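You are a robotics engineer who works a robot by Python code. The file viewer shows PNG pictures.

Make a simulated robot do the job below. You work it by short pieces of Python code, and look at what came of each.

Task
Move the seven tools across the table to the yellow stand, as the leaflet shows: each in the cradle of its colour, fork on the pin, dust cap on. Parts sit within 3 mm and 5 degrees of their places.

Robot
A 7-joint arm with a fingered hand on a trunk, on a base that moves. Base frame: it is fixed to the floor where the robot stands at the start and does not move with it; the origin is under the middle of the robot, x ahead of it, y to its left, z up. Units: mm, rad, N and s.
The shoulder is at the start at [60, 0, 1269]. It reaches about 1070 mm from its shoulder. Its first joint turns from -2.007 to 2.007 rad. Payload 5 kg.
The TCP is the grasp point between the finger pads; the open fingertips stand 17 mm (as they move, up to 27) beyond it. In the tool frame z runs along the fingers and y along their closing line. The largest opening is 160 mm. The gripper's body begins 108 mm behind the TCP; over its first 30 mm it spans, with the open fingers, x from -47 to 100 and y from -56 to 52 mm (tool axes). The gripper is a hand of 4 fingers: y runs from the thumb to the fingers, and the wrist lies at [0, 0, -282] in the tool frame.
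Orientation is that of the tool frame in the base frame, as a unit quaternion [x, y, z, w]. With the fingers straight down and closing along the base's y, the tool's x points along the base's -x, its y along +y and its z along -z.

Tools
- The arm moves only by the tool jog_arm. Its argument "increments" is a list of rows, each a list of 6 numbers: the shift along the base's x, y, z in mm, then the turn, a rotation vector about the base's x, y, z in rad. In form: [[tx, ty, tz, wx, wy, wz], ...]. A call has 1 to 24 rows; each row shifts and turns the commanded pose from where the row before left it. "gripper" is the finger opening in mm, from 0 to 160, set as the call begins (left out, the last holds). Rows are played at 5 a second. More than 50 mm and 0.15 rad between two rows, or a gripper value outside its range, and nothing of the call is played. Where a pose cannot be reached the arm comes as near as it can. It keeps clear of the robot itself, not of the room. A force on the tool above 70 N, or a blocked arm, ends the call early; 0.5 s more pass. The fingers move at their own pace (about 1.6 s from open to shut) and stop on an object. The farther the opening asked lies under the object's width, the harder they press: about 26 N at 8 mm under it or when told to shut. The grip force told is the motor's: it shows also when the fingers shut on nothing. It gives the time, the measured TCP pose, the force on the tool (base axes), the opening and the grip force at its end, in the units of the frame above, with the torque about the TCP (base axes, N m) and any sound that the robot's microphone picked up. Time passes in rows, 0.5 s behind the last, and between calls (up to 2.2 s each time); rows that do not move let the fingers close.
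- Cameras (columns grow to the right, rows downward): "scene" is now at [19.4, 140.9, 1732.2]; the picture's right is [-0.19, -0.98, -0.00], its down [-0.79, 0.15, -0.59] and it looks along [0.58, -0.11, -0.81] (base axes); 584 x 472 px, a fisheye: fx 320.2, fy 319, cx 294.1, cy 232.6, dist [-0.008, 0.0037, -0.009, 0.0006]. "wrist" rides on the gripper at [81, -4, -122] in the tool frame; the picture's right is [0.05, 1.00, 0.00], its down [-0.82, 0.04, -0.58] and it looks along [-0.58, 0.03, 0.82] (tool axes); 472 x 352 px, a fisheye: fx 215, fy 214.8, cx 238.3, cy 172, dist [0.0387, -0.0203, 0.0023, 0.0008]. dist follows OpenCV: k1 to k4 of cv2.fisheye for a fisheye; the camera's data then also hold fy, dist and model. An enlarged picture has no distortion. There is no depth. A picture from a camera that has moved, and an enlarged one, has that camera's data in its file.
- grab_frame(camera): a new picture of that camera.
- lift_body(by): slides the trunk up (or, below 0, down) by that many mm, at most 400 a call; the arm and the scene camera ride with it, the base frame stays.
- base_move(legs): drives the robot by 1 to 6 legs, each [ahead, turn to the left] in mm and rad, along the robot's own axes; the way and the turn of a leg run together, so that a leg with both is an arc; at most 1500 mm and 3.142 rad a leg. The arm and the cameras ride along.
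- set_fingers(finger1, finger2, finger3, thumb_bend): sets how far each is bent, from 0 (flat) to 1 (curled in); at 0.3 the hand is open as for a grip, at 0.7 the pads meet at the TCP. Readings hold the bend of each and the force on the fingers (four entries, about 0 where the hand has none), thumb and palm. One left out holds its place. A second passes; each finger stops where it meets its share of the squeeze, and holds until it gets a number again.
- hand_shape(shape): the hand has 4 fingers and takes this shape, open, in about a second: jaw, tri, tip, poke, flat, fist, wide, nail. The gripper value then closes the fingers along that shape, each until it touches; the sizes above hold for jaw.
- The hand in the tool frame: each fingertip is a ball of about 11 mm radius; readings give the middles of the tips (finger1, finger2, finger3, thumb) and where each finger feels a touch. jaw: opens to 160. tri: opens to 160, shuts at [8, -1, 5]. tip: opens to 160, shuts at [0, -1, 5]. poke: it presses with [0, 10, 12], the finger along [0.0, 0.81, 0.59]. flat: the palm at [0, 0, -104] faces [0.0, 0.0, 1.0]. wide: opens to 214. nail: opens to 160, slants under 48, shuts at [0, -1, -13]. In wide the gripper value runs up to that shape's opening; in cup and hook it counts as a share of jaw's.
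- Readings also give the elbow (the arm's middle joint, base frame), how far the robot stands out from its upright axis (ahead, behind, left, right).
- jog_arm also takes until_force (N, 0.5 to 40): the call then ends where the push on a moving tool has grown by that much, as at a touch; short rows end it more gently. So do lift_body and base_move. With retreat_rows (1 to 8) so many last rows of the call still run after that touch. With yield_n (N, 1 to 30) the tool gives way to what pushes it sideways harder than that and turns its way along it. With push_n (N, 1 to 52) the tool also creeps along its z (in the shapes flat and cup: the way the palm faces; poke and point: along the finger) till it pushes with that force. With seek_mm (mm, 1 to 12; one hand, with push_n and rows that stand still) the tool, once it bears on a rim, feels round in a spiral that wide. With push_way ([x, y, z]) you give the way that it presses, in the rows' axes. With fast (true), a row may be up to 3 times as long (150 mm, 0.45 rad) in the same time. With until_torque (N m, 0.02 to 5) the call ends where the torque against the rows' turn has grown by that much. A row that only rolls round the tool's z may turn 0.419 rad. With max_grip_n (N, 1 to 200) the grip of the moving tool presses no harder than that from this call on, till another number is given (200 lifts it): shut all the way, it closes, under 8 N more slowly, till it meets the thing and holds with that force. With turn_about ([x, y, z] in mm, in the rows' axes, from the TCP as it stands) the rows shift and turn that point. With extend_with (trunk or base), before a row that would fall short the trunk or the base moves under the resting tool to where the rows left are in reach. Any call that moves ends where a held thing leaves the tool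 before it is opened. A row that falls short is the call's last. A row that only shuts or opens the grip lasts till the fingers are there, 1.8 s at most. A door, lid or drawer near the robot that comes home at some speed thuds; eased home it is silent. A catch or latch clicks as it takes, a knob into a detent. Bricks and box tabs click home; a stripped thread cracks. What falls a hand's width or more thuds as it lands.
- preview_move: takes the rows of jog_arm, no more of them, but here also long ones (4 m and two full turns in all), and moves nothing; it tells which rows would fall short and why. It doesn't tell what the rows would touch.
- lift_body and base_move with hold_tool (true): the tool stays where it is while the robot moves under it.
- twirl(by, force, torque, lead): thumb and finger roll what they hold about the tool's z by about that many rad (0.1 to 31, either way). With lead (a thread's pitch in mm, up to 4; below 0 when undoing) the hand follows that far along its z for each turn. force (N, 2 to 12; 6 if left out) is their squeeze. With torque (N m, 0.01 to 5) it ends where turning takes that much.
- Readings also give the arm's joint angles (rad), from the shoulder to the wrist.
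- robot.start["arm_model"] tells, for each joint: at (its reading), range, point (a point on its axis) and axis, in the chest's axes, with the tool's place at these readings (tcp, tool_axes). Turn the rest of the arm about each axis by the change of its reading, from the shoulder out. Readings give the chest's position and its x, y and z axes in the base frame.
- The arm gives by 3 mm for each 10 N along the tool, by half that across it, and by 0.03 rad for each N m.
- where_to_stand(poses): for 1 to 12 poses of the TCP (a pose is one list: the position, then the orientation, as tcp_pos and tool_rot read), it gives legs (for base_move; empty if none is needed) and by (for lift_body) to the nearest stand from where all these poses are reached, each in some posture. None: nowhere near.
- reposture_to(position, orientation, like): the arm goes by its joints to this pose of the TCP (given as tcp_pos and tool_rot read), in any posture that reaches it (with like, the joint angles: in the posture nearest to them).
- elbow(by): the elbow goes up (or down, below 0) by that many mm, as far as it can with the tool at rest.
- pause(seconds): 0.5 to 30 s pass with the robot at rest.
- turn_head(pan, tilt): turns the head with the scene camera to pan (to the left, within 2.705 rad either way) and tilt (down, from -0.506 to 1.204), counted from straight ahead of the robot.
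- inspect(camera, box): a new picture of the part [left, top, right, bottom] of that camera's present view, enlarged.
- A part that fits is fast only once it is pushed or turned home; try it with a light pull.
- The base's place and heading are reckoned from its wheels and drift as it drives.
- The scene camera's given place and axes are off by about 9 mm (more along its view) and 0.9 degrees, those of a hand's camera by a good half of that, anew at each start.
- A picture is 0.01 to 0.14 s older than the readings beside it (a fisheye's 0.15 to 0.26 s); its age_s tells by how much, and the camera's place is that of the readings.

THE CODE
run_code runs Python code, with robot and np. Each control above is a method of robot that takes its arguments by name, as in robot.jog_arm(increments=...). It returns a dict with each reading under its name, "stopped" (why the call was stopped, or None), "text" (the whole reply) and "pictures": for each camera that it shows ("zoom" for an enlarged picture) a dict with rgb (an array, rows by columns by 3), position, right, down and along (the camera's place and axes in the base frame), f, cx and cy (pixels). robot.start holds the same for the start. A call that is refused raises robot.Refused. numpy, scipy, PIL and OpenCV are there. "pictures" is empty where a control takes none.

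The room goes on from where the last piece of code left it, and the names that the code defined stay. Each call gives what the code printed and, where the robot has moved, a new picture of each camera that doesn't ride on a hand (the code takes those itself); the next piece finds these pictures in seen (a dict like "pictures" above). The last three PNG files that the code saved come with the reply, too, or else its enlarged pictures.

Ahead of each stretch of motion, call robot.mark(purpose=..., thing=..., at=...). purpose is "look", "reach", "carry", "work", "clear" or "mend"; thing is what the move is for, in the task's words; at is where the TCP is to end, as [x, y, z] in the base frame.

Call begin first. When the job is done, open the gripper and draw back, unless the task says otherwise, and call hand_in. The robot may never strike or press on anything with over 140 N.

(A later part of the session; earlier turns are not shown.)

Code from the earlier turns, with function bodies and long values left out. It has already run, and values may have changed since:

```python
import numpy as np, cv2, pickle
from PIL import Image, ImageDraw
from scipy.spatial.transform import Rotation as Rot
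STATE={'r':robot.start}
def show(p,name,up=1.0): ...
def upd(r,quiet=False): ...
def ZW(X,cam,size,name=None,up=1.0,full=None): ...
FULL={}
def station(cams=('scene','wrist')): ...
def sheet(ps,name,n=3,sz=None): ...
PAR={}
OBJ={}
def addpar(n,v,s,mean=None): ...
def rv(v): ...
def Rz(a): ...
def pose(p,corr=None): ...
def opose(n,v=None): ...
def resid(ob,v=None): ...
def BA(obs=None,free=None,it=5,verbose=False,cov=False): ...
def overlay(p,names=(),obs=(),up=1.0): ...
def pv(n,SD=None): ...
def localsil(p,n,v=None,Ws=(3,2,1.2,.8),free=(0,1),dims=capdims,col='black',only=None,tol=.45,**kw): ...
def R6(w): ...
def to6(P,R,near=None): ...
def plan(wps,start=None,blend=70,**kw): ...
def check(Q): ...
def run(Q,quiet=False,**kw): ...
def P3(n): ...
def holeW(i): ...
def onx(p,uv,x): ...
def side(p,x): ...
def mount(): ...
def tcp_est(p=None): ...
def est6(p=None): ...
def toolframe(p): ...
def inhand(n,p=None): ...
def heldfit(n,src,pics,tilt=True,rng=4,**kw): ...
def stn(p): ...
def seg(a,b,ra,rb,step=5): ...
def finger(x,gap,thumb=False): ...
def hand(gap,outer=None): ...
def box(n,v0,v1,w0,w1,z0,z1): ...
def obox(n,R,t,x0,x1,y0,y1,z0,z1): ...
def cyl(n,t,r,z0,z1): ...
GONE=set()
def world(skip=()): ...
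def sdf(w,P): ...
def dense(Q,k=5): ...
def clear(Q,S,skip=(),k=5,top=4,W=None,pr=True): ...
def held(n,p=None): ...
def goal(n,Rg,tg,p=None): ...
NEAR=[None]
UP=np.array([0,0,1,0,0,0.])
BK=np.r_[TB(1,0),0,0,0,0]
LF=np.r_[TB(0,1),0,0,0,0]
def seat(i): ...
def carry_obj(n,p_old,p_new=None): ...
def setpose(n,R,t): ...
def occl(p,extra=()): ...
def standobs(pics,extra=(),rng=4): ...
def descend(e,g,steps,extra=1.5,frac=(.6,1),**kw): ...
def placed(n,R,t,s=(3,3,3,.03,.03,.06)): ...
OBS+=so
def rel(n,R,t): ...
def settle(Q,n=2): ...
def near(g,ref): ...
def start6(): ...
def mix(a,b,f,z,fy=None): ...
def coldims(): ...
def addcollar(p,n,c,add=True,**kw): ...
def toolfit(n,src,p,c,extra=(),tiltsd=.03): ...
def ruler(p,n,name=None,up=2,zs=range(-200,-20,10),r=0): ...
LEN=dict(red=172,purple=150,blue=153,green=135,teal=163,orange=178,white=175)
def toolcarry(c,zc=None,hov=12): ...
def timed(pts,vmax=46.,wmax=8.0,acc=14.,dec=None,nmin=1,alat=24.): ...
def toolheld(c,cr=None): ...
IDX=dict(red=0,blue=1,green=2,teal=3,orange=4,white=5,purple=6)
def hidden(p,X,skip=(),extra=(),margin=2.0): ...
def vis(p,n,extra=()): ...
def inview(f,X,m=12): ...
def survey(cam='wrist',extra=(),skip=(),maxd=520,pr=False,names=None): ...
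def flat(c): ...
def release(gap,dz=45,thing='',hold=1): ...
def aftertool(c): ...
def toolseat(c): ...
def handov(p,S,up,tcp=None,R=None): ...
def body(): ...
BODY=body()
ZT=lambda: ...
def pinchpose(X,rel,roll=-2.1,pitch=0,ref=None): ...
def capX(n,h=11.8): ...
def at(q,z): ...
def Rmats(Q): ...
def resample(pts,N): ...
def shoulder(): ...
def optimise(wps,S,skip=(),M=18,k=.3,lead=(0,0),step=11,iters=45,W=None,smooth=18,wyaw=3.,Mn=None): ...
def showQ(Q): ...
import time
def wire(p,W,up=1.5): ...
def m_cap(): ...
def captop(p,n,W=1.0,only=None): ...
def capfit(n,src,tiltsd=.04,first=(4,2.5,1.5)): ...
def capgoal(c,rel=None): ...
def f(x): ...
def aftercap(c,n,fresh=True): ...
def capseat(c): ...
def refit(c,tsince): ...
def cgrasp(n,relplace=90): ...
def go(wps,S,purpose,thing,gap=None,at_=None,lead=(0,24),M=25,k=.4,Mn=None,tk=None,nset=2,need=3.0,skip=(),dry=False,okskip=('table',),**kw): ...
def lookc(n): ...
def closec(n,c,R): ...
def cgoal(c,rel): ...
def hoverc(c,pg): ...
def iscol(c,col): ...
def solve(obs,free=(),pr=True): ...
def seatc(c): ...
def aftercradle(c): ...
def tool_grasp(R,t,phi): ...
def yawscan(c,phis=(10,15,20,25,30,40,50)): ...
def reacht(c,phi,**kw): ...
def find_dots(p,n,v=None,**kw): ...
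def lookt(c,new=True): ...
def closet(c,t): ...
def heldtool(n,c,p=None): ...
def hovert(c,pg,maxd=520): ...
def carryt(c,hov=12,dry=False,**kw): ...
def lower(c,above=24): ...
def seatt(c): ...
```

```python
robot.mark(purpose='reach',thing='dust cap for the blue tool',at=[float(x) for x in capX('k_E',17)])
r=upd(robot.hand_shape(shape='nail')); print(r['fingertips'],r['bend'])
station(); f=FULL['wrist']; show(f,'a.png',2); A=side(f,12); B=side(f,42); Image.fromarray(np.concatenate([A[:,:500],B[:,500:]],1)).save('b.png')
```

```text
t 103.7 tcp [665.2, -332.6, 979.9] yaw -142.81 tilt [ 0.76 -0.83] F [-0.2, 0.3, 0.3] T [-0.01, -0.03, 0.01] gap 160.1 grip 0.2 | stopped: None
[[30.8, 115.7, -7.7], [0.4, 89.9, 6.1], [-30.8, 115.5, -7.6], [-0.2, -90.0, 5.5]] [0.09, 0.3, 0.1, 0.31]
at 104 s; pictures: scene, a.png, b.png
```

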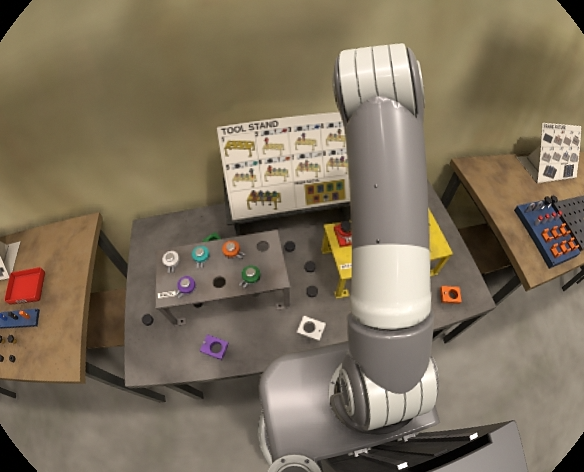

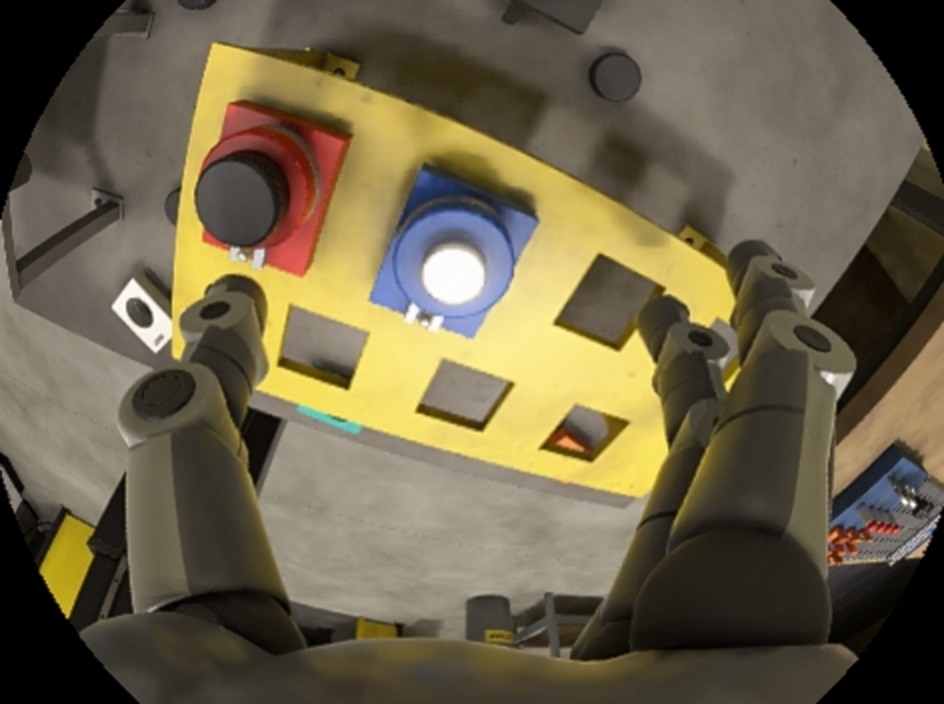

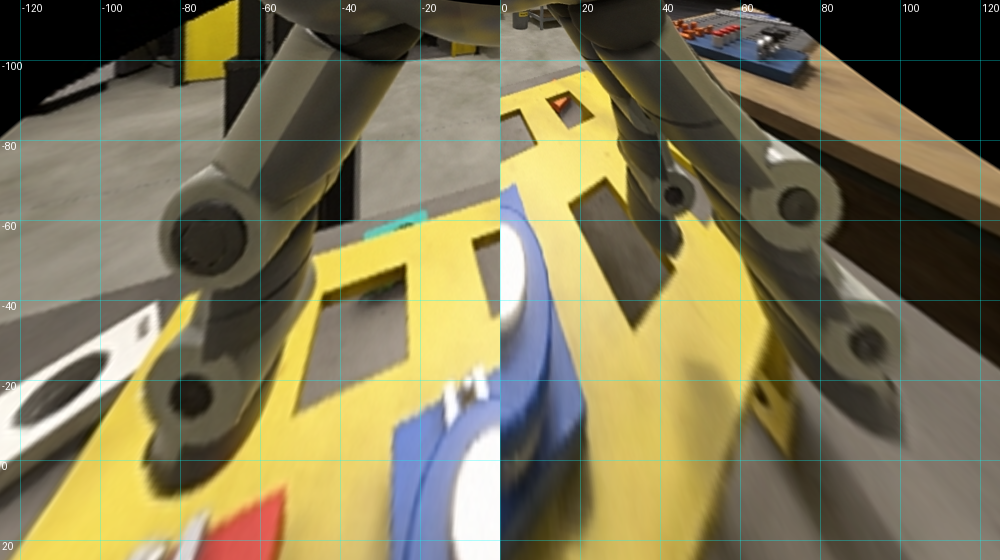

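```python
def splay(x): return np.vstack([seg((x,30,-118),(x,74,-63),13,12),seg((x,74,-63),(x,92,-29),12,11),seg((x,92,-29),(x,115.6,-7.7),11,12)])
def handn(gap): return np.vstack([splay(31),finger(0,gap),splay(-31),finger(0,gap,True),BODY])
HN=[False]
_hand=hand
def hand(gap,outer=None): return handn(gap) if (outer is not None and outer>170) or (outer is None and HN[0]) else _hand(gap,outer)
HN[0]=True
for rel_ in(210,225,240,255,270): print(rel_,clear(np.array([pinchpose(capX('k_E',8),rel_,0)]),handn(48),skip=['table','k_E'],top=2,pr=False))
for rp in(90,270): print('green',rp,clear(np.array([cgrasp('c_green',rp)]),_hand(82),skip=['table','c_green'],top=3,pr=False))
e=start6(); g=pinchpose(capX('k_E',30),245,0)
r=go([e,at(e+(g-e)*.6,985),at(g-10*BK,900),g+20*UP,g],handn(60),'reach','dust cap for the blue tool',48,at_=capX('k_E',17),lead=(0,13),M=25)
print(r['fingertips'],r['bend']); station(); f=FULL['wrist']; A=side(f,10); Image.fromarray(A).save('b.png'); p=ZW(P3('k_E')+[0,0,10],'wrist',150,'a.png',1.8)
```

```text
210 [('c_orange', (-15.3, np.float64(0.0), [-31, 116, -8])), ('stand leg foot', (25.3, np.float64(0.0), [31, 116, -8]))]
225 [('c_orange', (-15.3, np.float64(0.0), [-31, 116, -8])), ('stand leg foot', (15.9, np.float64(0.0), [31, 116, -8]))]
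240 [('c_orange', (7.1, np.float64(0.0), [-31, 109, -14])), ('stand leg foot', (25.3, np.float64(0.0), [-31, 116, -8]))]
255 [('stand leg foot', (15.9, np.float64(0.0), [-31, 116, -8])), ('stand leg', (33.1, np.float64(0.0), [-31, 116, -8]))]
270 [('stand leg foot', (37.4, np.float64(0.0), [-31, 116, -8])), ('stand leg', (57.3, np.float64(0.0), [-31, 116, -8]))]
green 90 [('shelf', (-9.4, np.float64(0.0), [80, -4, -124])), ('shelf side', (-4.3, np.float64(0.0), [90, 9, -124])), ('leaflet', (18.7, np.float64(0.0), [80, 9, -142]))]
green 270 [('shelf', (10.8, np.float64(0.0), [-36, -32, -118])), ('rack', (20.2, np.float64(0.0), [90, -17, -124])), ('rack leg', (22.6, np.float64(0.0), [90, -17, -124]))]
17 rows [[555, -494, 980, 202], [549, -496, 979, 203], [530, -502, 976, 204], [498, -512, 971, 206], [454, -525, 963, 208], [410, -539, 956, 211], [365, -552, 947, 214], [322, -566, 937, 217], [285, -580, 922, 221], [265, -594, 895, 227], [263, -605, 868, 234], [272, -613, 847, 239], [281, -618, 828, 243], [285, -620, 812, 245], [286, -620, 801, 245], [286, -620, 798, 245], [286, -620, 798, 245], [286, -620, 798, 245]]
  clear: [('k_E', (15.2, np.float64(15.0), [0, 40, 6])), ('stand', (21.7, np.float64(8.4), [31, 116, -8])), ('c_orange', (23.9, np.float64(15.0), [-31, 116, -8])), ('t_blue', (26.2, np.float64(1.2), [0, 40, 6]))]
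   every row is in reach
t 107.2 tcp [437.7, -525.5, 797.3] yaw -100.14 tilt [0. 0.] F [0.3, -0.2, 0.1] T [0.0, -0.02, 0.0] gap 47.6 grip 0.2 | stopped: None
   extra {'mean force': [0.11, -0.08, 0.13], "joints allow a turn about the tool's z of": [5.061, -3.491]}
   rows 17 err [ 0.32 -1.05 -0.69 -0.24  0.   -0.  ]
[[29.4, 125.1, -15.0], [1.1, 33.7, -11.4], [-29.6, 122.4, -13.1], [0.4, -36.6, -13.3]] [0.01, 0.62, 0.02, 0.45]
at 107 s; pictures: scene, b.png, a.png
```

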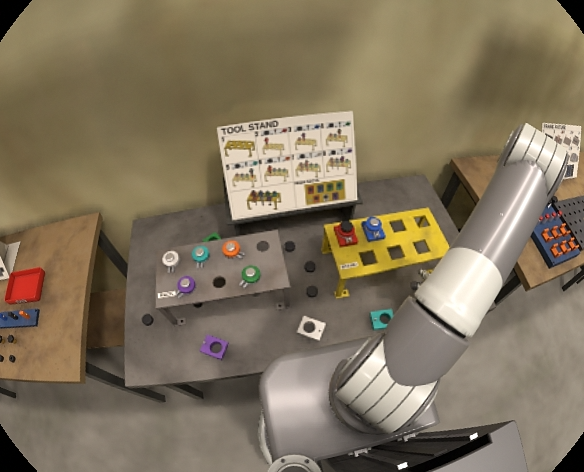

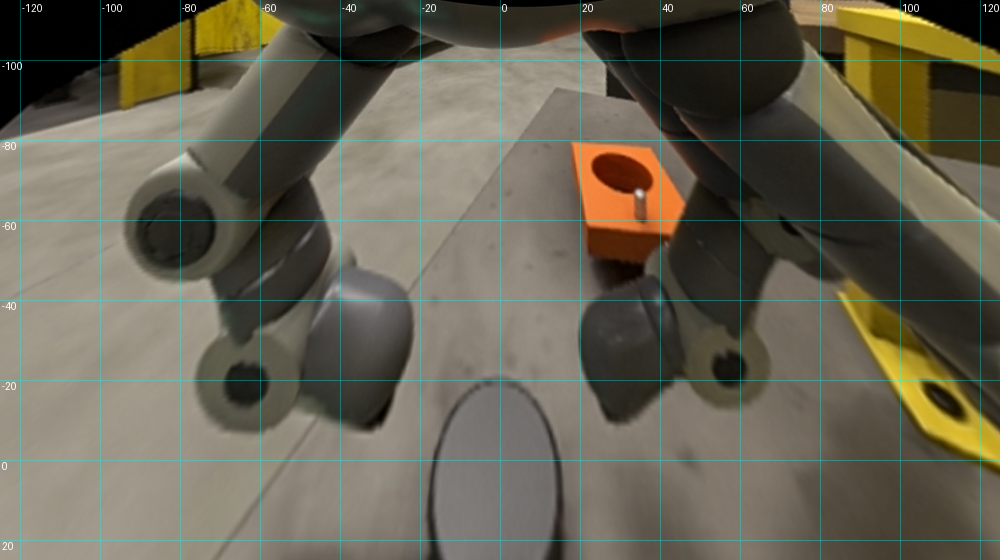

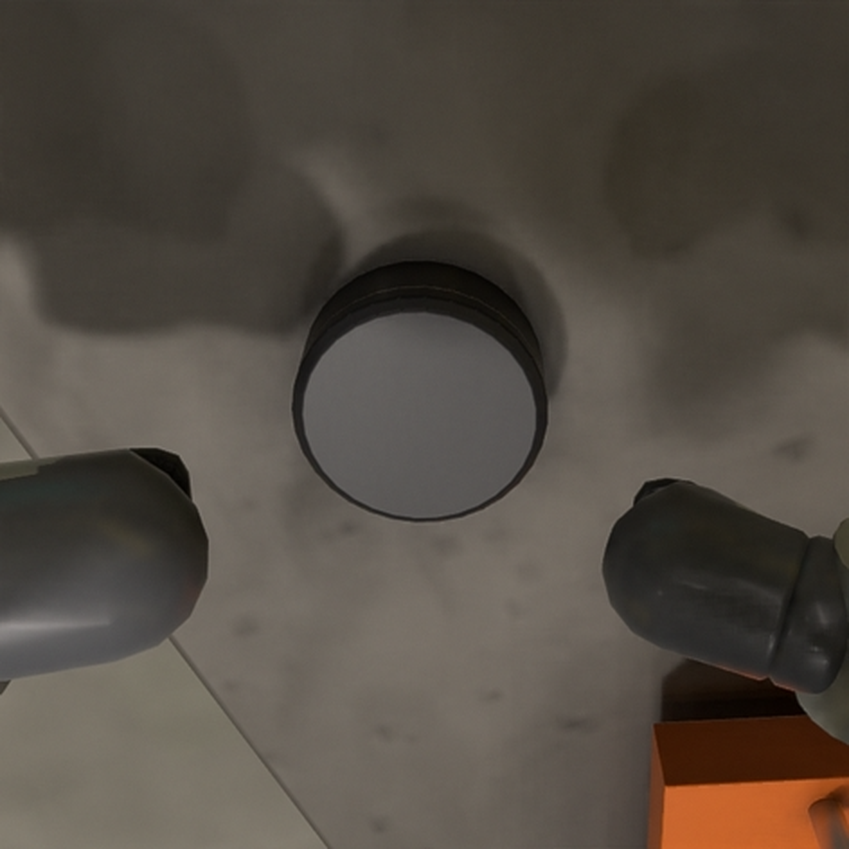

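```python
def lookk(n):
    p=ZW(P3(n),'wrist',110); so=survey(skip=[n],maxd=400); oc=localsil(p,n,Ws=(2.5,1.5,1,.7),only=vis(p,n)); ot=None
    OBS.append(oc); solve(so+[oc]); t,R=inhand(n); print('cap in hand',t,len(oc['K'])); return t
_hidden=hidden
def hidden(p,X,skip=(),extra=(),margin=2.0):
    h=_hidden(p,X,skip,list(extra)+([fingers_now()] if HN[0] and p['cam']=='wrist' else []),margin) if not HN[0] or p['cam']!='wrist' else None
    if h is not None: return h
    global hand
    keep_=hand; hand=lambda g,o=None: np.vstack([fingers_now(),BODY])
    try: return _hidden(p,X,skip,extra,margin)
    finally: hand=keep_
def nailfinger(T,thumb):
    T=np.array(T,float); s=-1 if thumb else 1; D=T+[0,s*(26 if thumb else 23),-6 if thumb else -10]; P=np.array([0,s*(np.interp(abs(T[1]),[12,36],[72,82]) if thumb else np.interp(abs(T[1]),[11,34],[60,71])),-57 if thumb else -60]); B=(0,-35,-118) if thumb else (0,30,-118)
    r=(15,14,13,11.5) if thumb else (13,12,11,10.5); return np.vstack([seg(B,P,r[0],r[1]),seg(P,D,r[1],r[2]),seg(D,T,r[2],r[3])])
def splay(x): return np.vstack([seg((x,30,-118),(x,77,-67),13,12),seg((x,77,-67),(x,104,-36),12,11),seg((x,104,-36),(x,124,-14),11,11)])
def fingers_now():
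    ft=np.array(STATE['r']['fingertips']); return np.vstack([splay(30),splay(-30),nailfinger(ft[1],False),nailfinger(ft[3],True)])
def handn(gap): return np.vstack([splay(30),splay(-30),nailfinger((0,gap/2+10,-11.5),False),nailfinger((0,-gap/2-12.5,-13),True),BODY])
t=lookk('k_E'); e=est6(); g=e.copy(); g[:2]+=R6(e).apply([t[0],t[1]+.5,0])[:2]; g[2]=ZT()+1.5; print(g-e)
r=descend(e,g,[3,6,7,6,4,3,2,1.5,1.2,1.2,1.2,1.2],extra=3,until_force=3); print(r['fingertips'],r['finger forces'],'table',ZT())
station(); p=ZW(P3('k_E'),'wrist',150,'a.png',1.8); t=lookk('k_E')
```

```text
st_wrist_107.2 [ 2.62 -0.1  -0.53  0.05  0.1   0.  ] +- [0.2  0.1  0.2  0.04 0.06 0.04]
    [('c_orange', 157, 0.1), ('k_E', 79, 0.09)]
cap in hand [ 0.02 -1.05 21.21] 79
[ -0.54   0.11 -32.31   0.     0.     0.  ]
t 110.0 tcp [436.1, -525.2, 762.3] yaw -100.14 tilt [0. 0.] F [0.1, -0.2, 0.4] T [-0.01, 0.0, -0.01] gap 47.6 grip 0.2 | stopped: None
   extra {"joints allow a turn about the tool's z of": [5.061, -3.665]}
   rows 12 err [-1.76 -0.63  0.81 -0.03 -0.01  0.01]
[[29.4, 125.1, -15.0], [1.1, 33.7, -11.4], [-29.6, 122.4, -13.1], [0.4, -36.6, -13.3]] [0.0, 0.0, 0.0, 0.0, 0.1, 0.0] table 762.9914309283345
st_wrist_110.0 [ 2.52 -1.29  0.34  0.01  0.01  0.07] +- [0.19 0.11 0.17 0.04 0.07 0.04]
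    [('c_orange', 88, 0.12), ('k_E', 80, 0.07)]
cap in hand [ -0.    -0.68 -11.51] 80
at 110 s; pictures: scene, a.png
```

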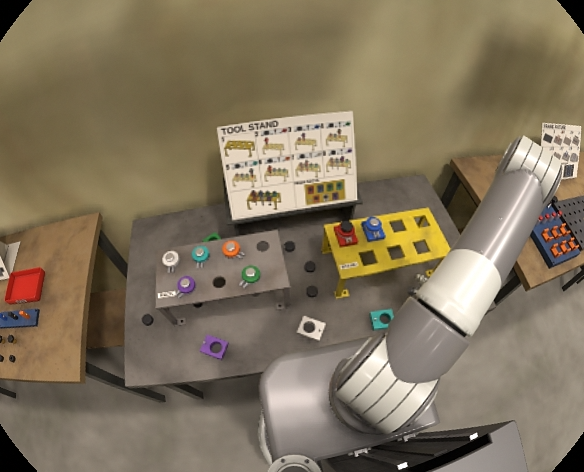

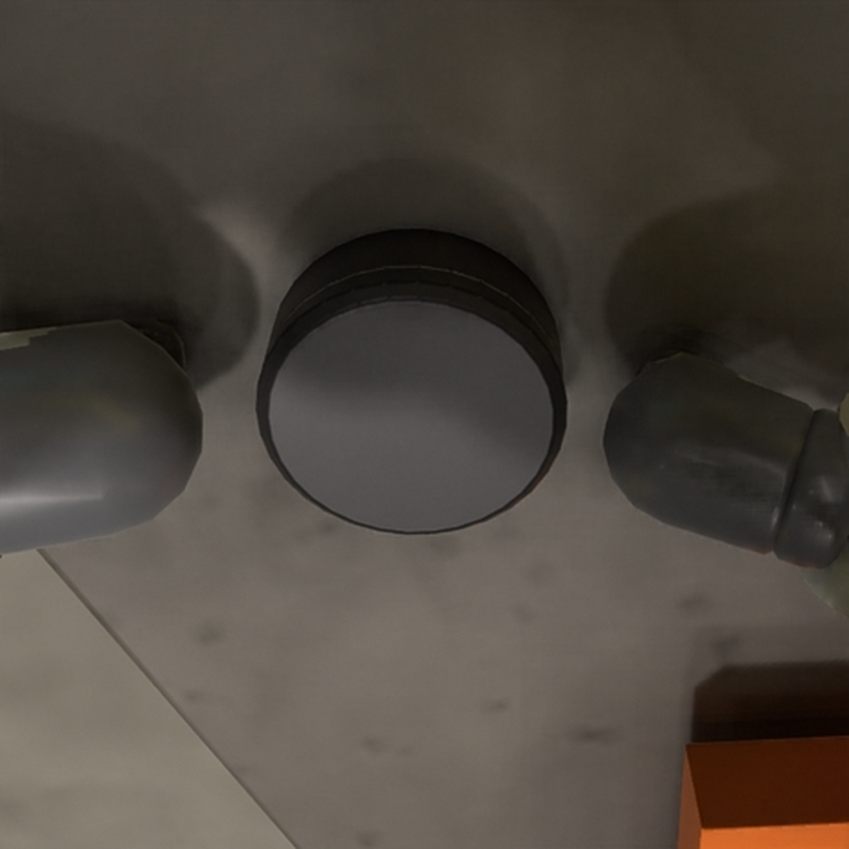

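```python
r=upd(robot.jog_arm(increments=[[0]*6]*3,push_n=3)); print(r['fingertips'],r['finger forces'])
station(); t=lookk('k_E')
```

```text
t 110.9 tcp [437.5, -525.3, 759.9] yaw -100.14 tilt [0. 0.] F [-0.6, -0.5, -0.4] T [0.01, 0.06, -0.01] gap 47.6 grip 0.0 | stopped: None
   extra {'mean force': [0.02, -0.03, 0.18], "joints allow a turn about the tool's z of": [5.061, -3.665]}
[[29.4, 125.1, -15.0], [1.1, 33.7, -11.4], [-29.6, 122.4, -13.1], [0.4, -36.6, -13.3]] [0.0, 0.0, 0.1, 0.1, 0.0, 0.1]
st_wrist_110.9 [ 0.15 -0.52  0.8   0.04  0.02  0.  ] +- [0.19 0.11 0.19 0.05 0.07 0.04]
    [('c_orange', 76, 0.12), ('k_E', 80, 0.06)]
cap in hand [  0.06  -0.84 -14.74] 80
at 111 s; pictures: scene, 463_zoom.png, 464_zoom.png
```

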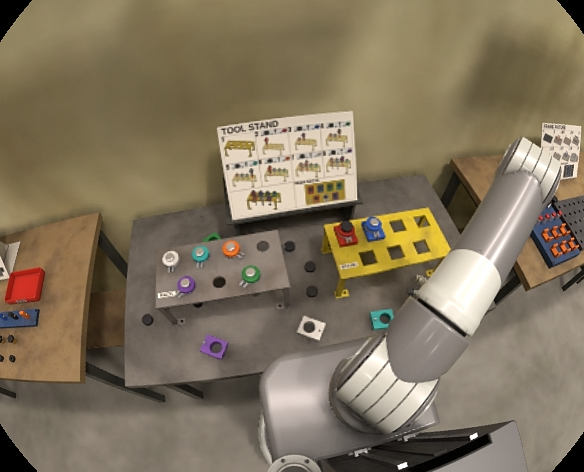

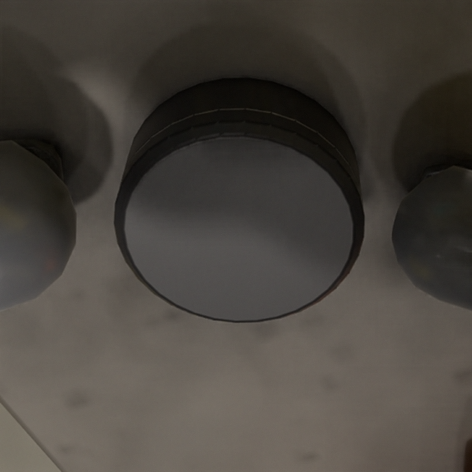

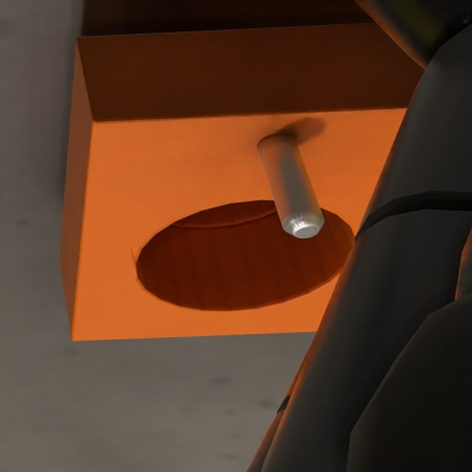

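```python
r=upd(robot.jog_arm(increments=[[0]*6]*3,gripper=0,max_grip_n=6)); print(r['fingertips'],r['finger forces'])
station()
def capfit(n,src,tiltsd=.04,first=(4,2.5,1.5)):
    R,t=opose(src); v=PAR[src].copy(); v[:3]=t; v[5]=0
    addpar(n,v,[10,10,2,tiltsd,tiltsd,0]); OBJ[n]=dict(OBJ[src]); OBJ[n]['zref']=None
    p=ZW(t,'wrist',115); P_,R_=tcp_est(p); ft=np.array(STATE['r']['fingertips'])
    def only(Pm,N,K):
        R,t=opose(n); X=Pm@R.T+t; o,_=pose(p); d=X-o; d/=np.linalg.norm(d,axis=1)[:,None]
        S=np.vstack([seg(f,f+[0,np.sign(f[1])*18,-14],11.5,12) for f in ft[[0,1,3]]]); dc=S[:,:3]@R_.T+P_-o; l=np.linalg.norm(dc,axis=1)
        return ~(np.arccos(np.clip(d@(dc/l[:,None]).T,-1,1))<np.arcsin((S[:,3]+1)/l)).any(1)
    o1=localsil(p,n,Ws=first,only=only,tol=1.0); PAR[n][:]=o1['v']
    for W_ in(1.2,.7):
        o1=localsil(p,n,Ws=(W_,),only=only,free=(0,1,2),tol=.5); o2=captop(p,n,W_,only); obs=[o for o in(o1,o2) if o]; SD=BA(obs,free=lambda m:m==n,it=3)
    pv(n,SD); t,R=inhand(n); print('   n',[len(o['K']) for o in obs],'rms',[round(float(np.sqrt(np.mean(resid(o)**2))),2) for o in obs],'in hand',t,'tilt in hand',np.degrees(R[:2,2]))
    overlay(p,[],obs,1.5).save('b.png'); return obs
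ob=capfit('h','k_E')
```

```text
t 112.8 tcp [438.4, -525.5, 761.8] yaw -100.14 tilt [ 1.12 -0.26] F [2.4, -0.4, 6.7] T [-0.15, -0.66, -0.02] gap 32.5 grip 6.2 | stopped: None
   extra {'mean force': [0.71, -0.3, 1.62], 'touch': [[30.3, 111.2, 3.8], [0.2, 17.6, -11.9], [-29.4, 112.0, 3.8], [0.1, -19.7, -12.8]], "joints allow a turn about the tool's z of": [5.061, -3.665]}
[[29.4, 111.7, -3.0], [-0.6, 26.2, -11.9], [-29.9, 111.9, -3.6], [-0.2, -29.5, -13.9]] [2.9, 4.9, 3.1, 0.0, 4.9, 0.1]
h [ 436.85 -523.31  779.57   -0.38   -2.05    0.  ] +- [0.05 0.15 0.22 0.25 0.29 0.  ]
   n [47, 55] rms [0.13, 0.04] in hand [  0.44  -1.99 -16.42] tilt in hand [-0.13 -0.85]
at 113 s; pictures: scene, b.png
```

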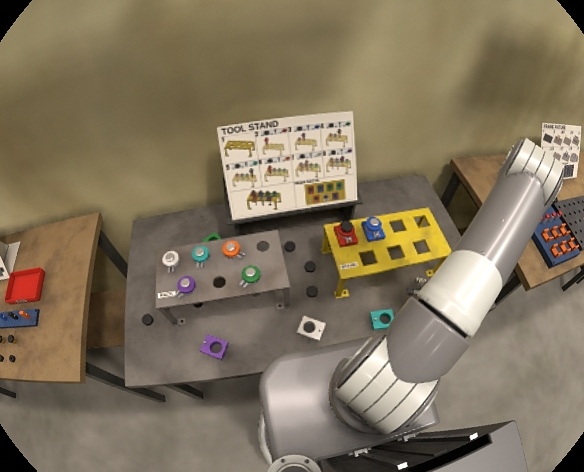

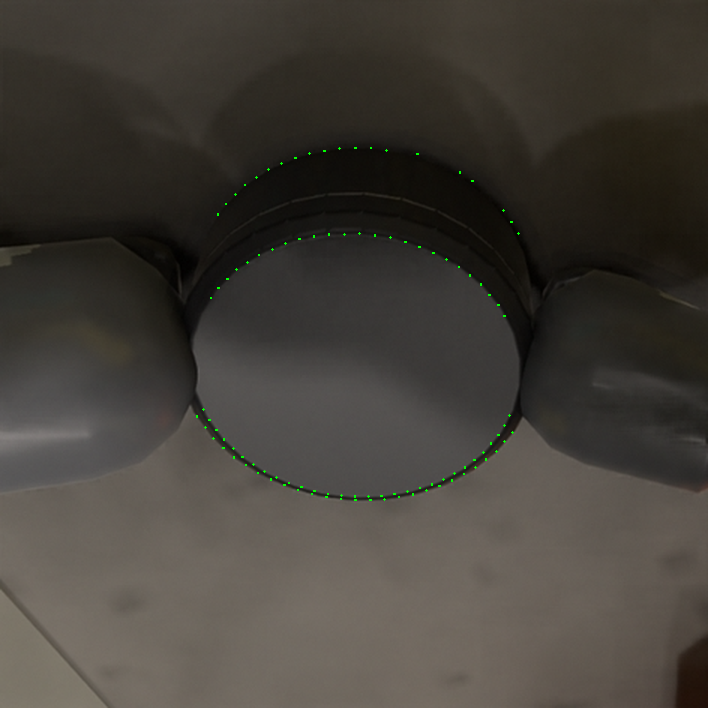

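```python
def splay(x): return np.vstack([seg((x,30,-118),(x,75,-65),13,12),seg((x,75,-65),(x,98,-32),12,11),seg((x,98,-32),(x,124,-14),11,11),seg((x,93,-28),(x,111,-3),11,11)])
def capgoal(c,rel=None):
    t,R=inhand('h'); P,Rt=tcp_est(); z=Rt@R[:,2]; ax=np.cross(z,[0,0,1]); Rg=rv(ax)@Rt; e=est6()
    if rel is not None: Rg=Rz(np.radians(rel+15.1-e[3]))@Rg
    return to6(capseat(c)-Rg@t,Rot.from_matrix(Rg),e[3] if rel is None else rel+15.1)
def hoverk(c,pg):
    station(); carry_obj('h',pg); so=survey(extra=[held('h')+[0,0,0,1]],skip=['t_'+c],maxd=450); solve(so); ob=capfit('h','h',first=(2.5,1.5)); print('goal-est',capgoal(c)-est6(),'adj',PAR[stn(FULL['wrist'])][:3])
    p=ZW(P3('h'),'wrist',150); overlay(p,['t_'+c,'c_'+c],[],1.5).save('a.png')
GONE.add('k_E'); e=start6(); S=np.vstack([handn(33),held('h')])
for rel_ in(215,230,245,260): print(rel_,clear(np.array([capgoal('blue',rel_)]),handn(44),skip=['t_blue'],top=2,pr=False))
g=capgoal('blue',245); gh=g+14*UP; pg=FULL['wrist']
r=go([e,e+14*UP,at(e-25*BK,830),at(e-20*BK,930),at(e+(gh-e)*.6,985),gh+30*UP,gh],S,'carry','dust cap for the blue tool',at_=g,lead=(12,13),M=20,k=.5,tk=dict(acc=7,dec=7,vmax=44))
if r: print(r['fingertips'],r['finger forces']); hoverk('blue',pg)
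```

```text
215 [('c_blue', (17.5, np.float64(0.0), [0, 32, -12])), ('t_red', (20.8, np.float64(0.0), [0, -60, -19]))]
230 [('c_blue', (16.0, np.float64(0.0), [0, -34, -13])), ('stand', (26.3, np.float64(0.0), [-30, 111, -3]))]
245 [('c_blue', (10.2, np.float64(0.0), [0, -34, -13])), ('shelf', (16.2, np.float64(0.0), [30, 111, -3]))]
260 [('leaflet', (-4.5, np.float64(0.0), [30, 124, -14])), ('c_blue', (6.6, np.float64(0.0), [0, -34, -13]))]
20 rows [[287, -621, 763, 245], [287, -621, 766, 245], [286, -620, 776, 245], [282, -617, 793, 245], [275, -611, 815, 244], [263, -604, 842, 242], [255, -593, 877, 240], [264, -582, 907, 239], [294, -570, 930, 239], [333, -558, 944, 240], [374, -547, 953, 241], [415, -535, 962, 242], [456, -524, 970, 243], [492, -514, 975, 243], [521, -506, 978, 244], [544, -499, 974, 245], [555, -496, 962, 245], [557, -495, 952, 245], [557, -495, 949, 245], [557, -495, 949, 245], [557, -495, 949, 245]]
  clear: [('t_blue', (4.5, np.float64(18.0), [2, -14, -9])), ('stand leg foot', (10.1, np.float64(0.0), [-30, 124, -14])), ('stand', (16.6, np.float64(6.6), [30, 124, -14])), ('c_orange', (16.9, np.float64(1.0), [-30, 101, -17]))]
   every row is in reach
t 117.0 tcp [664.2, -333.6, 947.1] yaw -99.49 tilt [-1.91  0.48] F [-0.8, -0.4, -0.8] T [0.0, -0.01, -0.03] gap 32.8 grip 6.2 | stopped: None
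   extra {'mean force': [0.18, 0.13, -0.03], 'touch': [None, [0.1, 17.6, -12.0], None, [0.2, -19.7, -12.8]], "joints allow a turn about the tool's z of": [4.712, -3.316]}
   rows 20 err [-2.59 -0.31 -1.88  0.4   0.47  1.05]
[[29.6, 98.0, 3.3], [-0.6, 26.2, -11.9], [-29.1, 105.3, 0.3], [-0.2, -29.5, -13.9]] [0.0, 4.8, 0.1, 0.0, 4.8, 0.0]
st_wrist_117.0 [ 0.87  1.12  0.56 -0.01  0.12  0.07] +- [0.05 0.04 0.04 0.01 0.01 0.01]
    [('c_red', 68, 0.26), ('c_blue', 45, 0.2), ('k_D', 64, 0.13), ('k_G', 77, 0.09), ('stand', 273, 0.08), ('stand', 117, 0.11), ('stand', 89, 0.13), ('stand', 18, 0.03), ('stand', 15, 0.12)]
h [ 663.83 -332.47  962.35    0.13    0.97    0.  ] +- [0.06 0.17 0.24 0.27 0.28 0.  ]
   n [42, 55] rms [0.08, 0.04] in hand [ -0.01  -1.93 -16.01] tilt in hand [ 0.17 -0.95]
goal-est [  1.59  -0.09 -10.9    0.    -0.13  -0.97] adj [0.87 1.12 0.56]
at 117 s; pictures: scene, b.png, a.png
```

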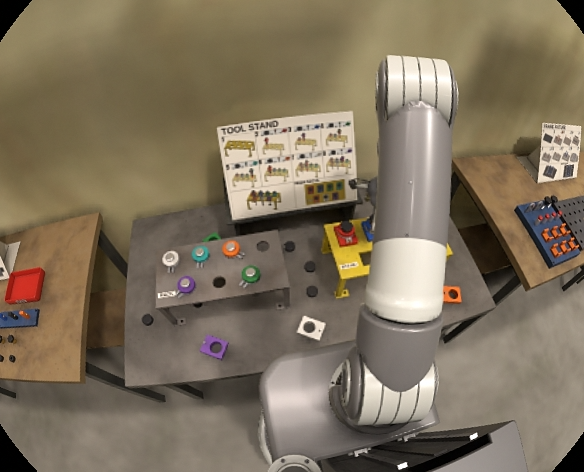

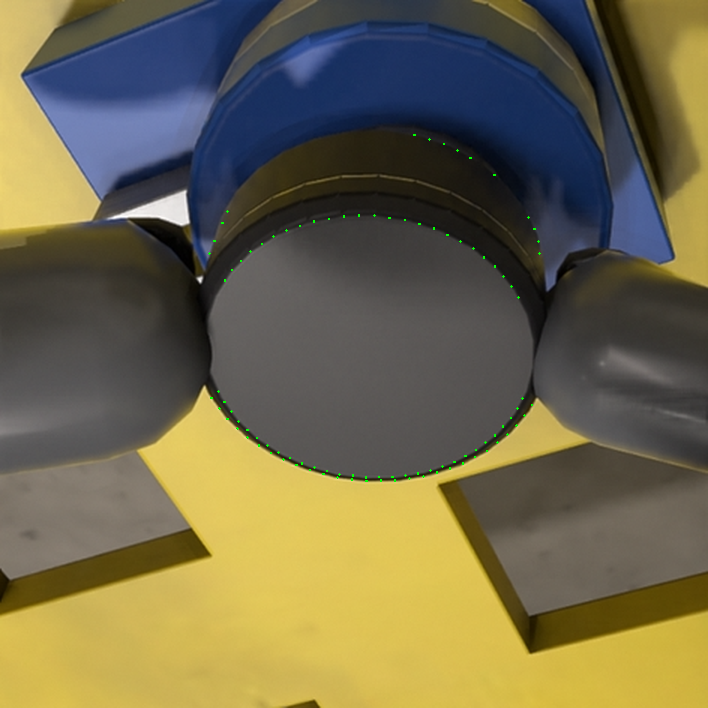

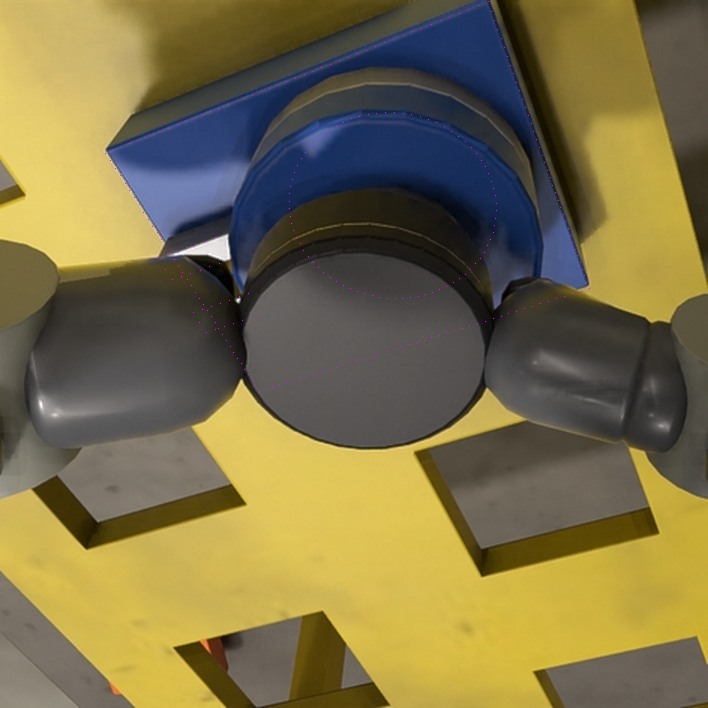

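```python
def seatk(c,extra=4.5):
    g=capgoal(c); e=est6(); d=e[2]-g[2]; Q=[e]; a_=g.copy(); a_[2]=e[2]-max(0,min(1.5,d-10.5)); Q.append(a_); z=a_[2]
    st=np.array([1.2,2,2.2,2.2,2,1.8,1.5,1.2,1.,.8]); st*=(z-g[2]+extra)/st.sum()
    for s in st: z-=s; Q.append(at(g,z))
    r=run(settle(np.array(Q),1),until_force=13,max_grip_n=14); print(r['fingertips'],r['finger forces'],'target z',g[2].round(1)); return r
pg=FULL['wrist']; r=seatk('blue'); station(); carry_obj('h',pg); so=survey(extra=[held('h')+[0,0,0,1]],skip=['t_blue'],maxd=400); solve(so); ob=capfit('h','h',first=(2.5,1.5)); print('cap less seat',P3('h')-capseat('blue'))
```

```text
t 119.8 tcp [664.9, -334.0, 934.7] yaw -99.49 tilt [-0.63  0.22] F [0.7, 0.4, 7.6] T [-0.02, -0.12, 0.02] gap 31.4 grip 13.5 | stopped: None
   extra {'touch': [None, [-0.4, 17.8, -12.6], None, [0.4, -20.1, -15.2]], "joints allow a turn about the tool's z of": [4.363, -3.316], 'heard': 'snap'}
   rows 12 err [-1.9  -1.27  3.82 -0.02 -0.11 -0.27]
[[29.2, 95.6, 5.6], [0.1, 24.6, -12.5], [-30.5, 105.1, 0.9], [0.0, -29.1, -14.7]] [0.1, 15.7, 0.0, 0.0, 14.7, 0.1] target z 935.4
st_wrist_119.8 [ 1.88 -0.29 -1.46  0.15  0.01  0.06] +- [0.05 0.04 0.04 0.01 0.01 0.01]
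    [('c_red', 68, 0.24), ('c_blue', 49, 0.23), ('k_D', 48, 0.18), ('k_G', 78, 0.1), ('stand', 278, 0.09), ('stand', 90, 0.09), ('stand', 74, 0.1), ('stand', 18, 0.04)]
h [ 665.66 -332.33  951.91    0.11    0.09    0.  ] +- [0.06 0.15 0.21 0.24 0.3  0.  ]
   n [51, 52] rms [0.08, 0.03] in hand [  0.19  -2.06 -17.93] tilt in hand [-0.   -0.69]
cap less seat [0.51 0.19 0.49]
at 120 s; pictures: scene, b.png
```

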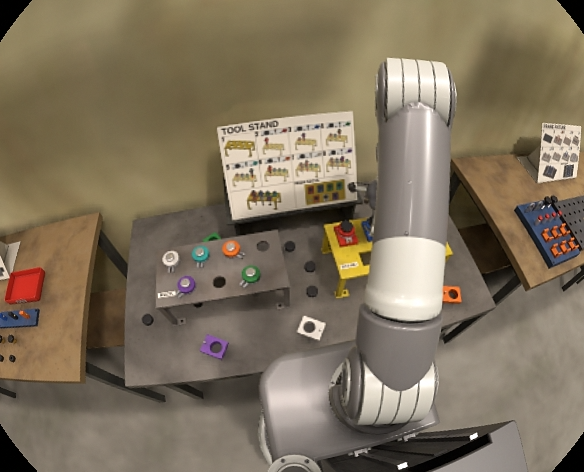

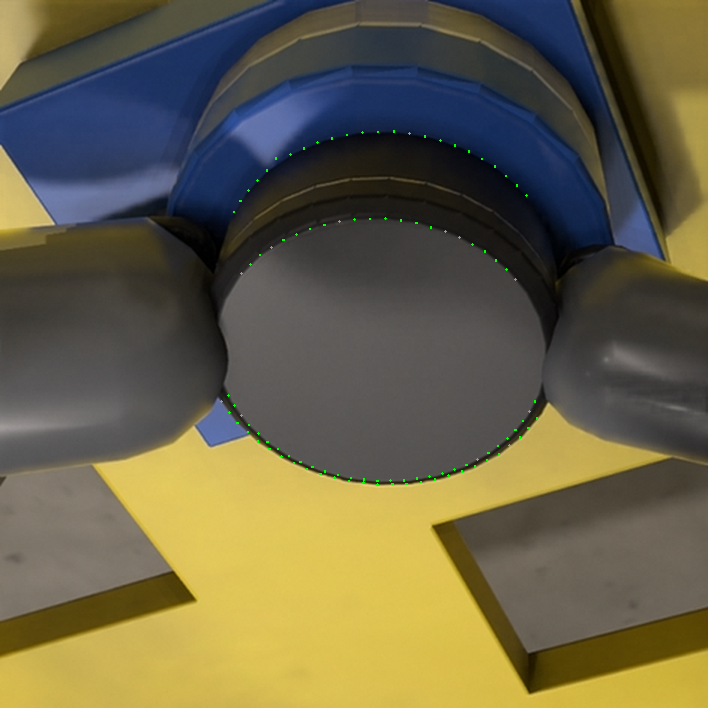

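```python
def releasek(c,n,dz=55):
    e=start6(); Q=plan([e+(dz+3)*UP],start=e+2*UP,acc=10,dec=8); Q=settle(np.r_[[e,e+2*UP],Q],2)
    robot.mark(purpose='clear',thing='dust cap for the %s tool'%c,at=[float(x) for x in Q[-1,:3]]); r=run(Q,gripper=46,max_grip_n=200); station(); aftercap(c,n); return r
r=releasek('blue','k_E')
def shape(s,thing,at_):
    robot.mark(purpose='reach',thing=thing,at=[float(x) for x in at_[:3]]); r=upd(robot.hand_shape(shape=s)); HN[0]=(s=='nail'); station(); return r
g=cgrasp('c_green',270); shape('jaw','green cradle',g)
e=start6(); g=near(g,313)+0.6*np.r_[R6(g).apply([0,1,0])[:2],0,0,0,0]; print(g)
wps=[e,mix(e,g,.3,1005),mix(e,g,.95,1010,1),at(g+15*LF,900),g+24*UP,g]
r=go(wps,hand(84),'reach','green cradle',84,dry=True)
```

```text
t 122.0 tcp [665.2, -333.0, 989.2] yaw -99.65 tilt [-0.96  0.24] F [0.1, 0.0, 0.6] T [0.01, 0.01, -0.04] gap 48.2 grip 0.1 | stopped: None
   extra {'mean force': [-0.01, -0.13, 0.1], "joints allow a turn about the tool's z of": [4.712, -3.316]}
   rows 9 err [-0.11  0.16 -4.14 -0.1   0.12  0.24]
st_wrist_122.0 [ 2.2   0.19 -0.12  0.06  0.13 -0.02] +- [0.04 0.04 0.04 0.01 0.01 0.01]
    [('c_red', 73, 0.28), ('c_blue', 43, 0.14), ('c_white', 69, 0.18), ('c_teal', 107, 0.07), ('k_D', 66, 0.11), ('k_G', 78, 0.09), ('stand', 295, 0.1), ('stand', 116, 0.11), ('stand', 71, 0.09), ('stand', 15, 0.14), ('stand', 16, 0.08), ('t_blue', 16, 0.14), ('t_blue', 30, 0.18)]
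k_E [ 665.5  -332.37  952.24   -0.1    -0.23    0.  ] +- [0.05 0.13 0.27 0.33 0.41 0.  ]
   cap less boss [-0.1  -0.1   4.49] [71, 72]
t 122.9 tcp [665.2, -332.9, 989.0] yaw -99.65 tilt [-0.96  0.24] F [1.0, -0.5, -0.7] T [-0.01, -0.01, -0.03] gap 158.5 grip 0.0 | stopped: None
[660.5  205.89 788.59 313.68   0.     0.  ]
24 rows [[555, -495, 989, 245], [556, -489, 989, 246], [560, -469, 988, 248], [565, -438, 988, 251], [572, -394, 987, 256], [580, -349, 987, 261], [588, -303, 986, 265], [595, -258, 986, 270], [602, -213, 985, 275], [608, -167, 986, 280], [610, -121, 989, 284], [609, -79, 993, 288], [613, -45, 993, 292], [631, -19, 983, 294], [663, 2, 961, 295], [692, 19, 930, 297], [711, 32, 895, 297], [716, 36, 861, 298], [706, 30, 835, 299], [694, 28, 817, 299], [691, 27, 801, 299], [692, 27, 792, 299], [691, 27, 789, 299], [691, 27, 789, 299], [691, 27, 789, 299]]
  clear: [('c_green', (6.1, np.float64(22.0), [0, 52, 6])), ('shelf', (10.9, np.float64(21.0), [-36, -32, -118])), ('rack', (20.6, np.float64(22.0), [90, -17, -124])), ('leaflet', (22.3, np.float64(12.4), [-30, 52, 6]))]
   every row is in reach
NOT RUN
at 123 s; pictures: scene, b.png
```

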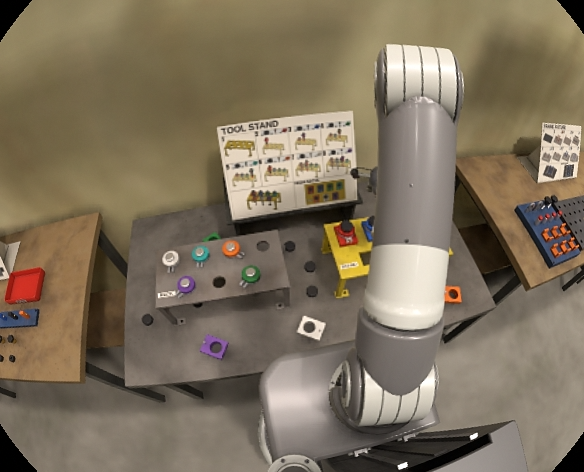

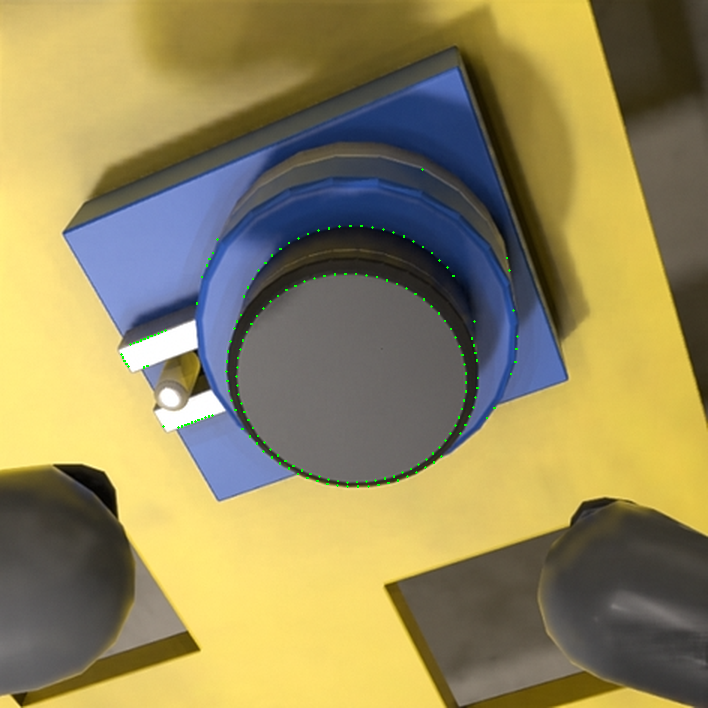

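```python
t0=time.time(); refit('blue',116); SD=BA(it=2); print(time.time()-t0,len(OBS))
for n in('wrist','stand','zc','zt','c_green'): pv(n,SD)
g=near(cgrasp('c_green',270),313); g=g+0.6*np.r_[R6(g).apply([0,1,0])[:2],0,0,0,0]
wps=[e,mix(e,g,.3,1005),mix(e,g,.95,1010,1),at(g+15*LF,900),g+24*UP,g]
r=go(wps,hand(84),'reach','green cradle',84,Mn={'leaflet':38},tk=dict(acc=15,dec=7.5,vmax=49))
if r: c,R=lookc('c_green'); print(r['chest position'])
```

```text
2.7286698818206787 247
wrist [ 6.58  1.73  1.3  -0.55  0.76  0.06] +- [0.18 0.17 0.18 0.02 0.03 0.03]
stand [ 630.52 -391.79  901.73    0.      0.     15.45] +- [0.19 0.18 0.06 0.   0.   0.04]
zc [786.81] +- [0.08]
zt [947.26] +- [0.09]
c_green [665.62 209.88 786.81   0.     0.   223.65] +- [0.36 0.27 0.   0.   0.   0.12]
23 rows [[555, -495, 989, 245], [556, -488, 989, 246], [560, -466, 988, 249], [566, -430, 987, 253], [574, -383, 987, 258], [581, -335, 986, 263], [589, -287, 985, 269], [594, -239, 986, 274], [596, -191, 988, 279], [597, -142, 992, 284], [597, -95, 996, 289], [599, -54, 998, 293], [612, -24, 992, 296], [643, -1, 974, 298], [678, 17, 945, 299], [704, 31, 909, 300], [716, 38, 872, 300], [710, 35, 841, 300], [696, 30, 820, 299], [691, 26, 803, 299], [692, 26, 792, 299], [692, 26, 788, 299], [692, 26, 788, 299], [692, 26, 788, 299]]
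  clear: [('c_green', (6.0, np.float64(21.0), [0, 52, 6])), ('shelf', (10.5, np.float64(21.0), [-36, -32, -118])), ('rack', (20.5, np.float64(21.0), [90, -17, -124])), ('rack leg', (22.9, np.float64(21.0), [90, -17, -124]))]
   every row is in reach
t 127.7 tcp [661.6, 204.4, 787.9] yaw -46.31 tilt [ 0.12 -0.3 ] F [-0.4, 0.1, 0.3] T [-0.02, 0.01, -0.01] gap 83.9 grip 0.1 | stopped: None
   extra {'mean force': [-0.03, 0.16, -0.48], "joints allow a turn about the tool's z of": [3.84, -2.967]}
   rows 23 err [ 0.65 -1.03 -0.51  0.04 -0.3  -0.12]
st_wrist_127.7 [ 0.21  2.36  0.56 -0.02 -0.02  0.06] +- [0.18 0.18 0.15 0.07 0.07 0.07]
    [('c_green', 143, 0.09)]
block centre in hand [-1.01 -1.41  1.75] yaw off -0.07
[68.7, -263.9, 1267.3]
at 128 s; pictures: scene, a.png
```

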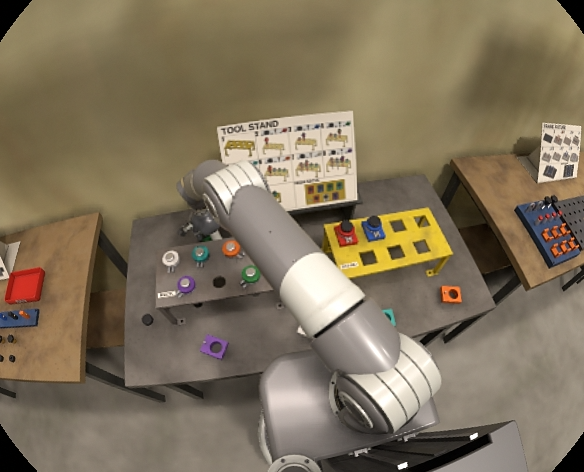

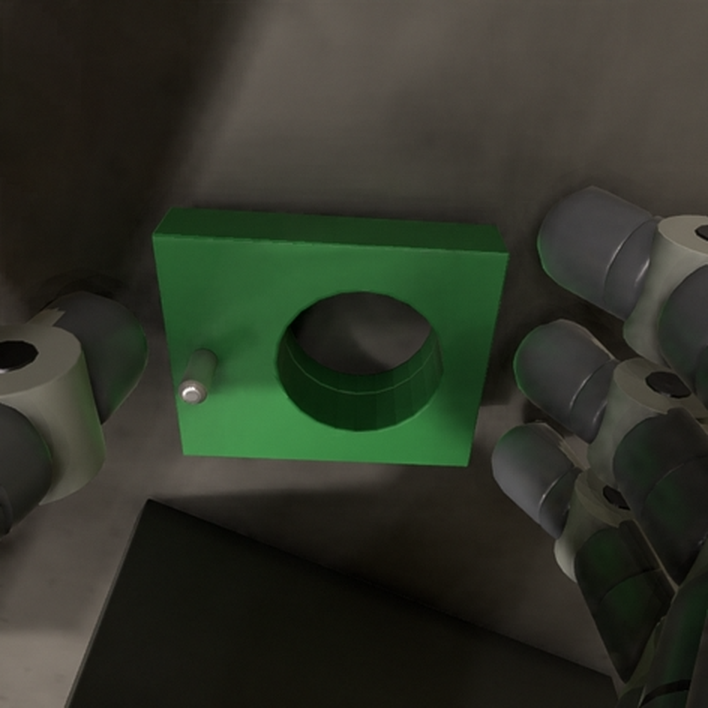

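```python
def closec(n,c,R):
    e=est6(); g=e.copy(); d=R6(e).apply([c[0],c[1]+1.0,0]); g[:2]+=d[:2]; g[2]+=1.6-c[2]
    robot.mark(purpose='reach',thing=n[2:]+' cradle',at=[float(x) for x in g[:3]])
    r=run(settle(np.array([e,g]),3),gripper=61); print(r['finger forces'])
    station(); ob=heldfit('h',n,[ZW(P3(n),'wrist',170)]); t,R=inhand('h'); print('   block centre in hand',t+R@[7,0,0],len(ob[0]['K'])); GONE.add(n)
closec('c_green',c,R)
e=start6(); g=cgoal('green',270); g[4:]=0; gh=g+16*UP; S=np.vstack([hand(67),held('h')]); pg=FULL['wrist']
wps=[e,e+15*UP,at(e+15*LF+10*BK,880),mix(e,gh,.1,1015,.1)-60*BK,mix(e,gh,.85,1010,.95),gh+25*UP,gh]
r=go(wps,S,'carry','green cradle',lead=(12,13),at_=g,Mn={'leaflet':38},tk=dict(acc=12,dec=10,vmax=49.5,alat=27),dry=True)
```

```text
t 129.0 tcp [662.5, 203.7, 787.7] yaw -46.31 tilt [ 0.12 -0.3 ] F [-0.5, -0.6, 0.8] T [0.0, 0.0, -0.01] gap 66.4 grip 21.5 | stopped: None
   extra {'mean force': [0.12, 0.26, 0.35], 'touch': [[29.8, 37.1, 5.7], [0.0, 37.7, 5.7], [-27.4, 37.0, 6.6], [-0.2, -35.1, 3.9]], "joints allow a turn about the tool's z of": [3.84, -2.967]}
   rows 4 err [ 1.23 -2.04 -0.71  0.02 -0.05  0.01]
[7.7, 7.7, 7.1, 0.1, 22.5, 0.1]
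h [664.91 208.78 786.91   0.12  -0.14 223.95] +- [0.06 0.06 0.11 0.17 0.16 0.1 ]
   block centre in hand [ 0.67 -0.57  0.76] 144
24 rows [[692, 24, 788, 299], [691, 24, 793, 299], [695, 29, 809, 299], [706, 36, 834, 300], [709, 36, 872, 301], [691, 30, 915, 301], [665, 16, 952, 300], [632, -8, 978, 300], [608, -39, 994, 299], [597, -84, 1000, 297], [591, -132, 1003, 294], [586, -180, 1004, 292], [583, -227, 1006, 289], [579, -275, 1007, 287], [575, -323, 1009, 284], [571, -371, 1010, 282], [567, -418, 1011, 279], [564, -466, 1012, 277], [559, -514, 1009, 274], [555, -553, 997, 272], [551, -576, 974, 271], [549, -587, 953, 270], [549, -590, 939, 270], [548, -590, 934, 270], [548, -590, 934, 270]]
  clear: [('stand', (7.8, np.float64(23.0), [-20, -14, 22])), ('shelf', (8.9, np.float64(1.0), [-36, -32, -118])), ('rack', (20.1, np.float64(1.0), [90, -17, -124])), ('rack leg', (22.6, np.float64(0.0), [90, -17, -124]))]
   every row is in reach
NOT RUN
at 129 s; pictures: scene, 532_zoom.png
```

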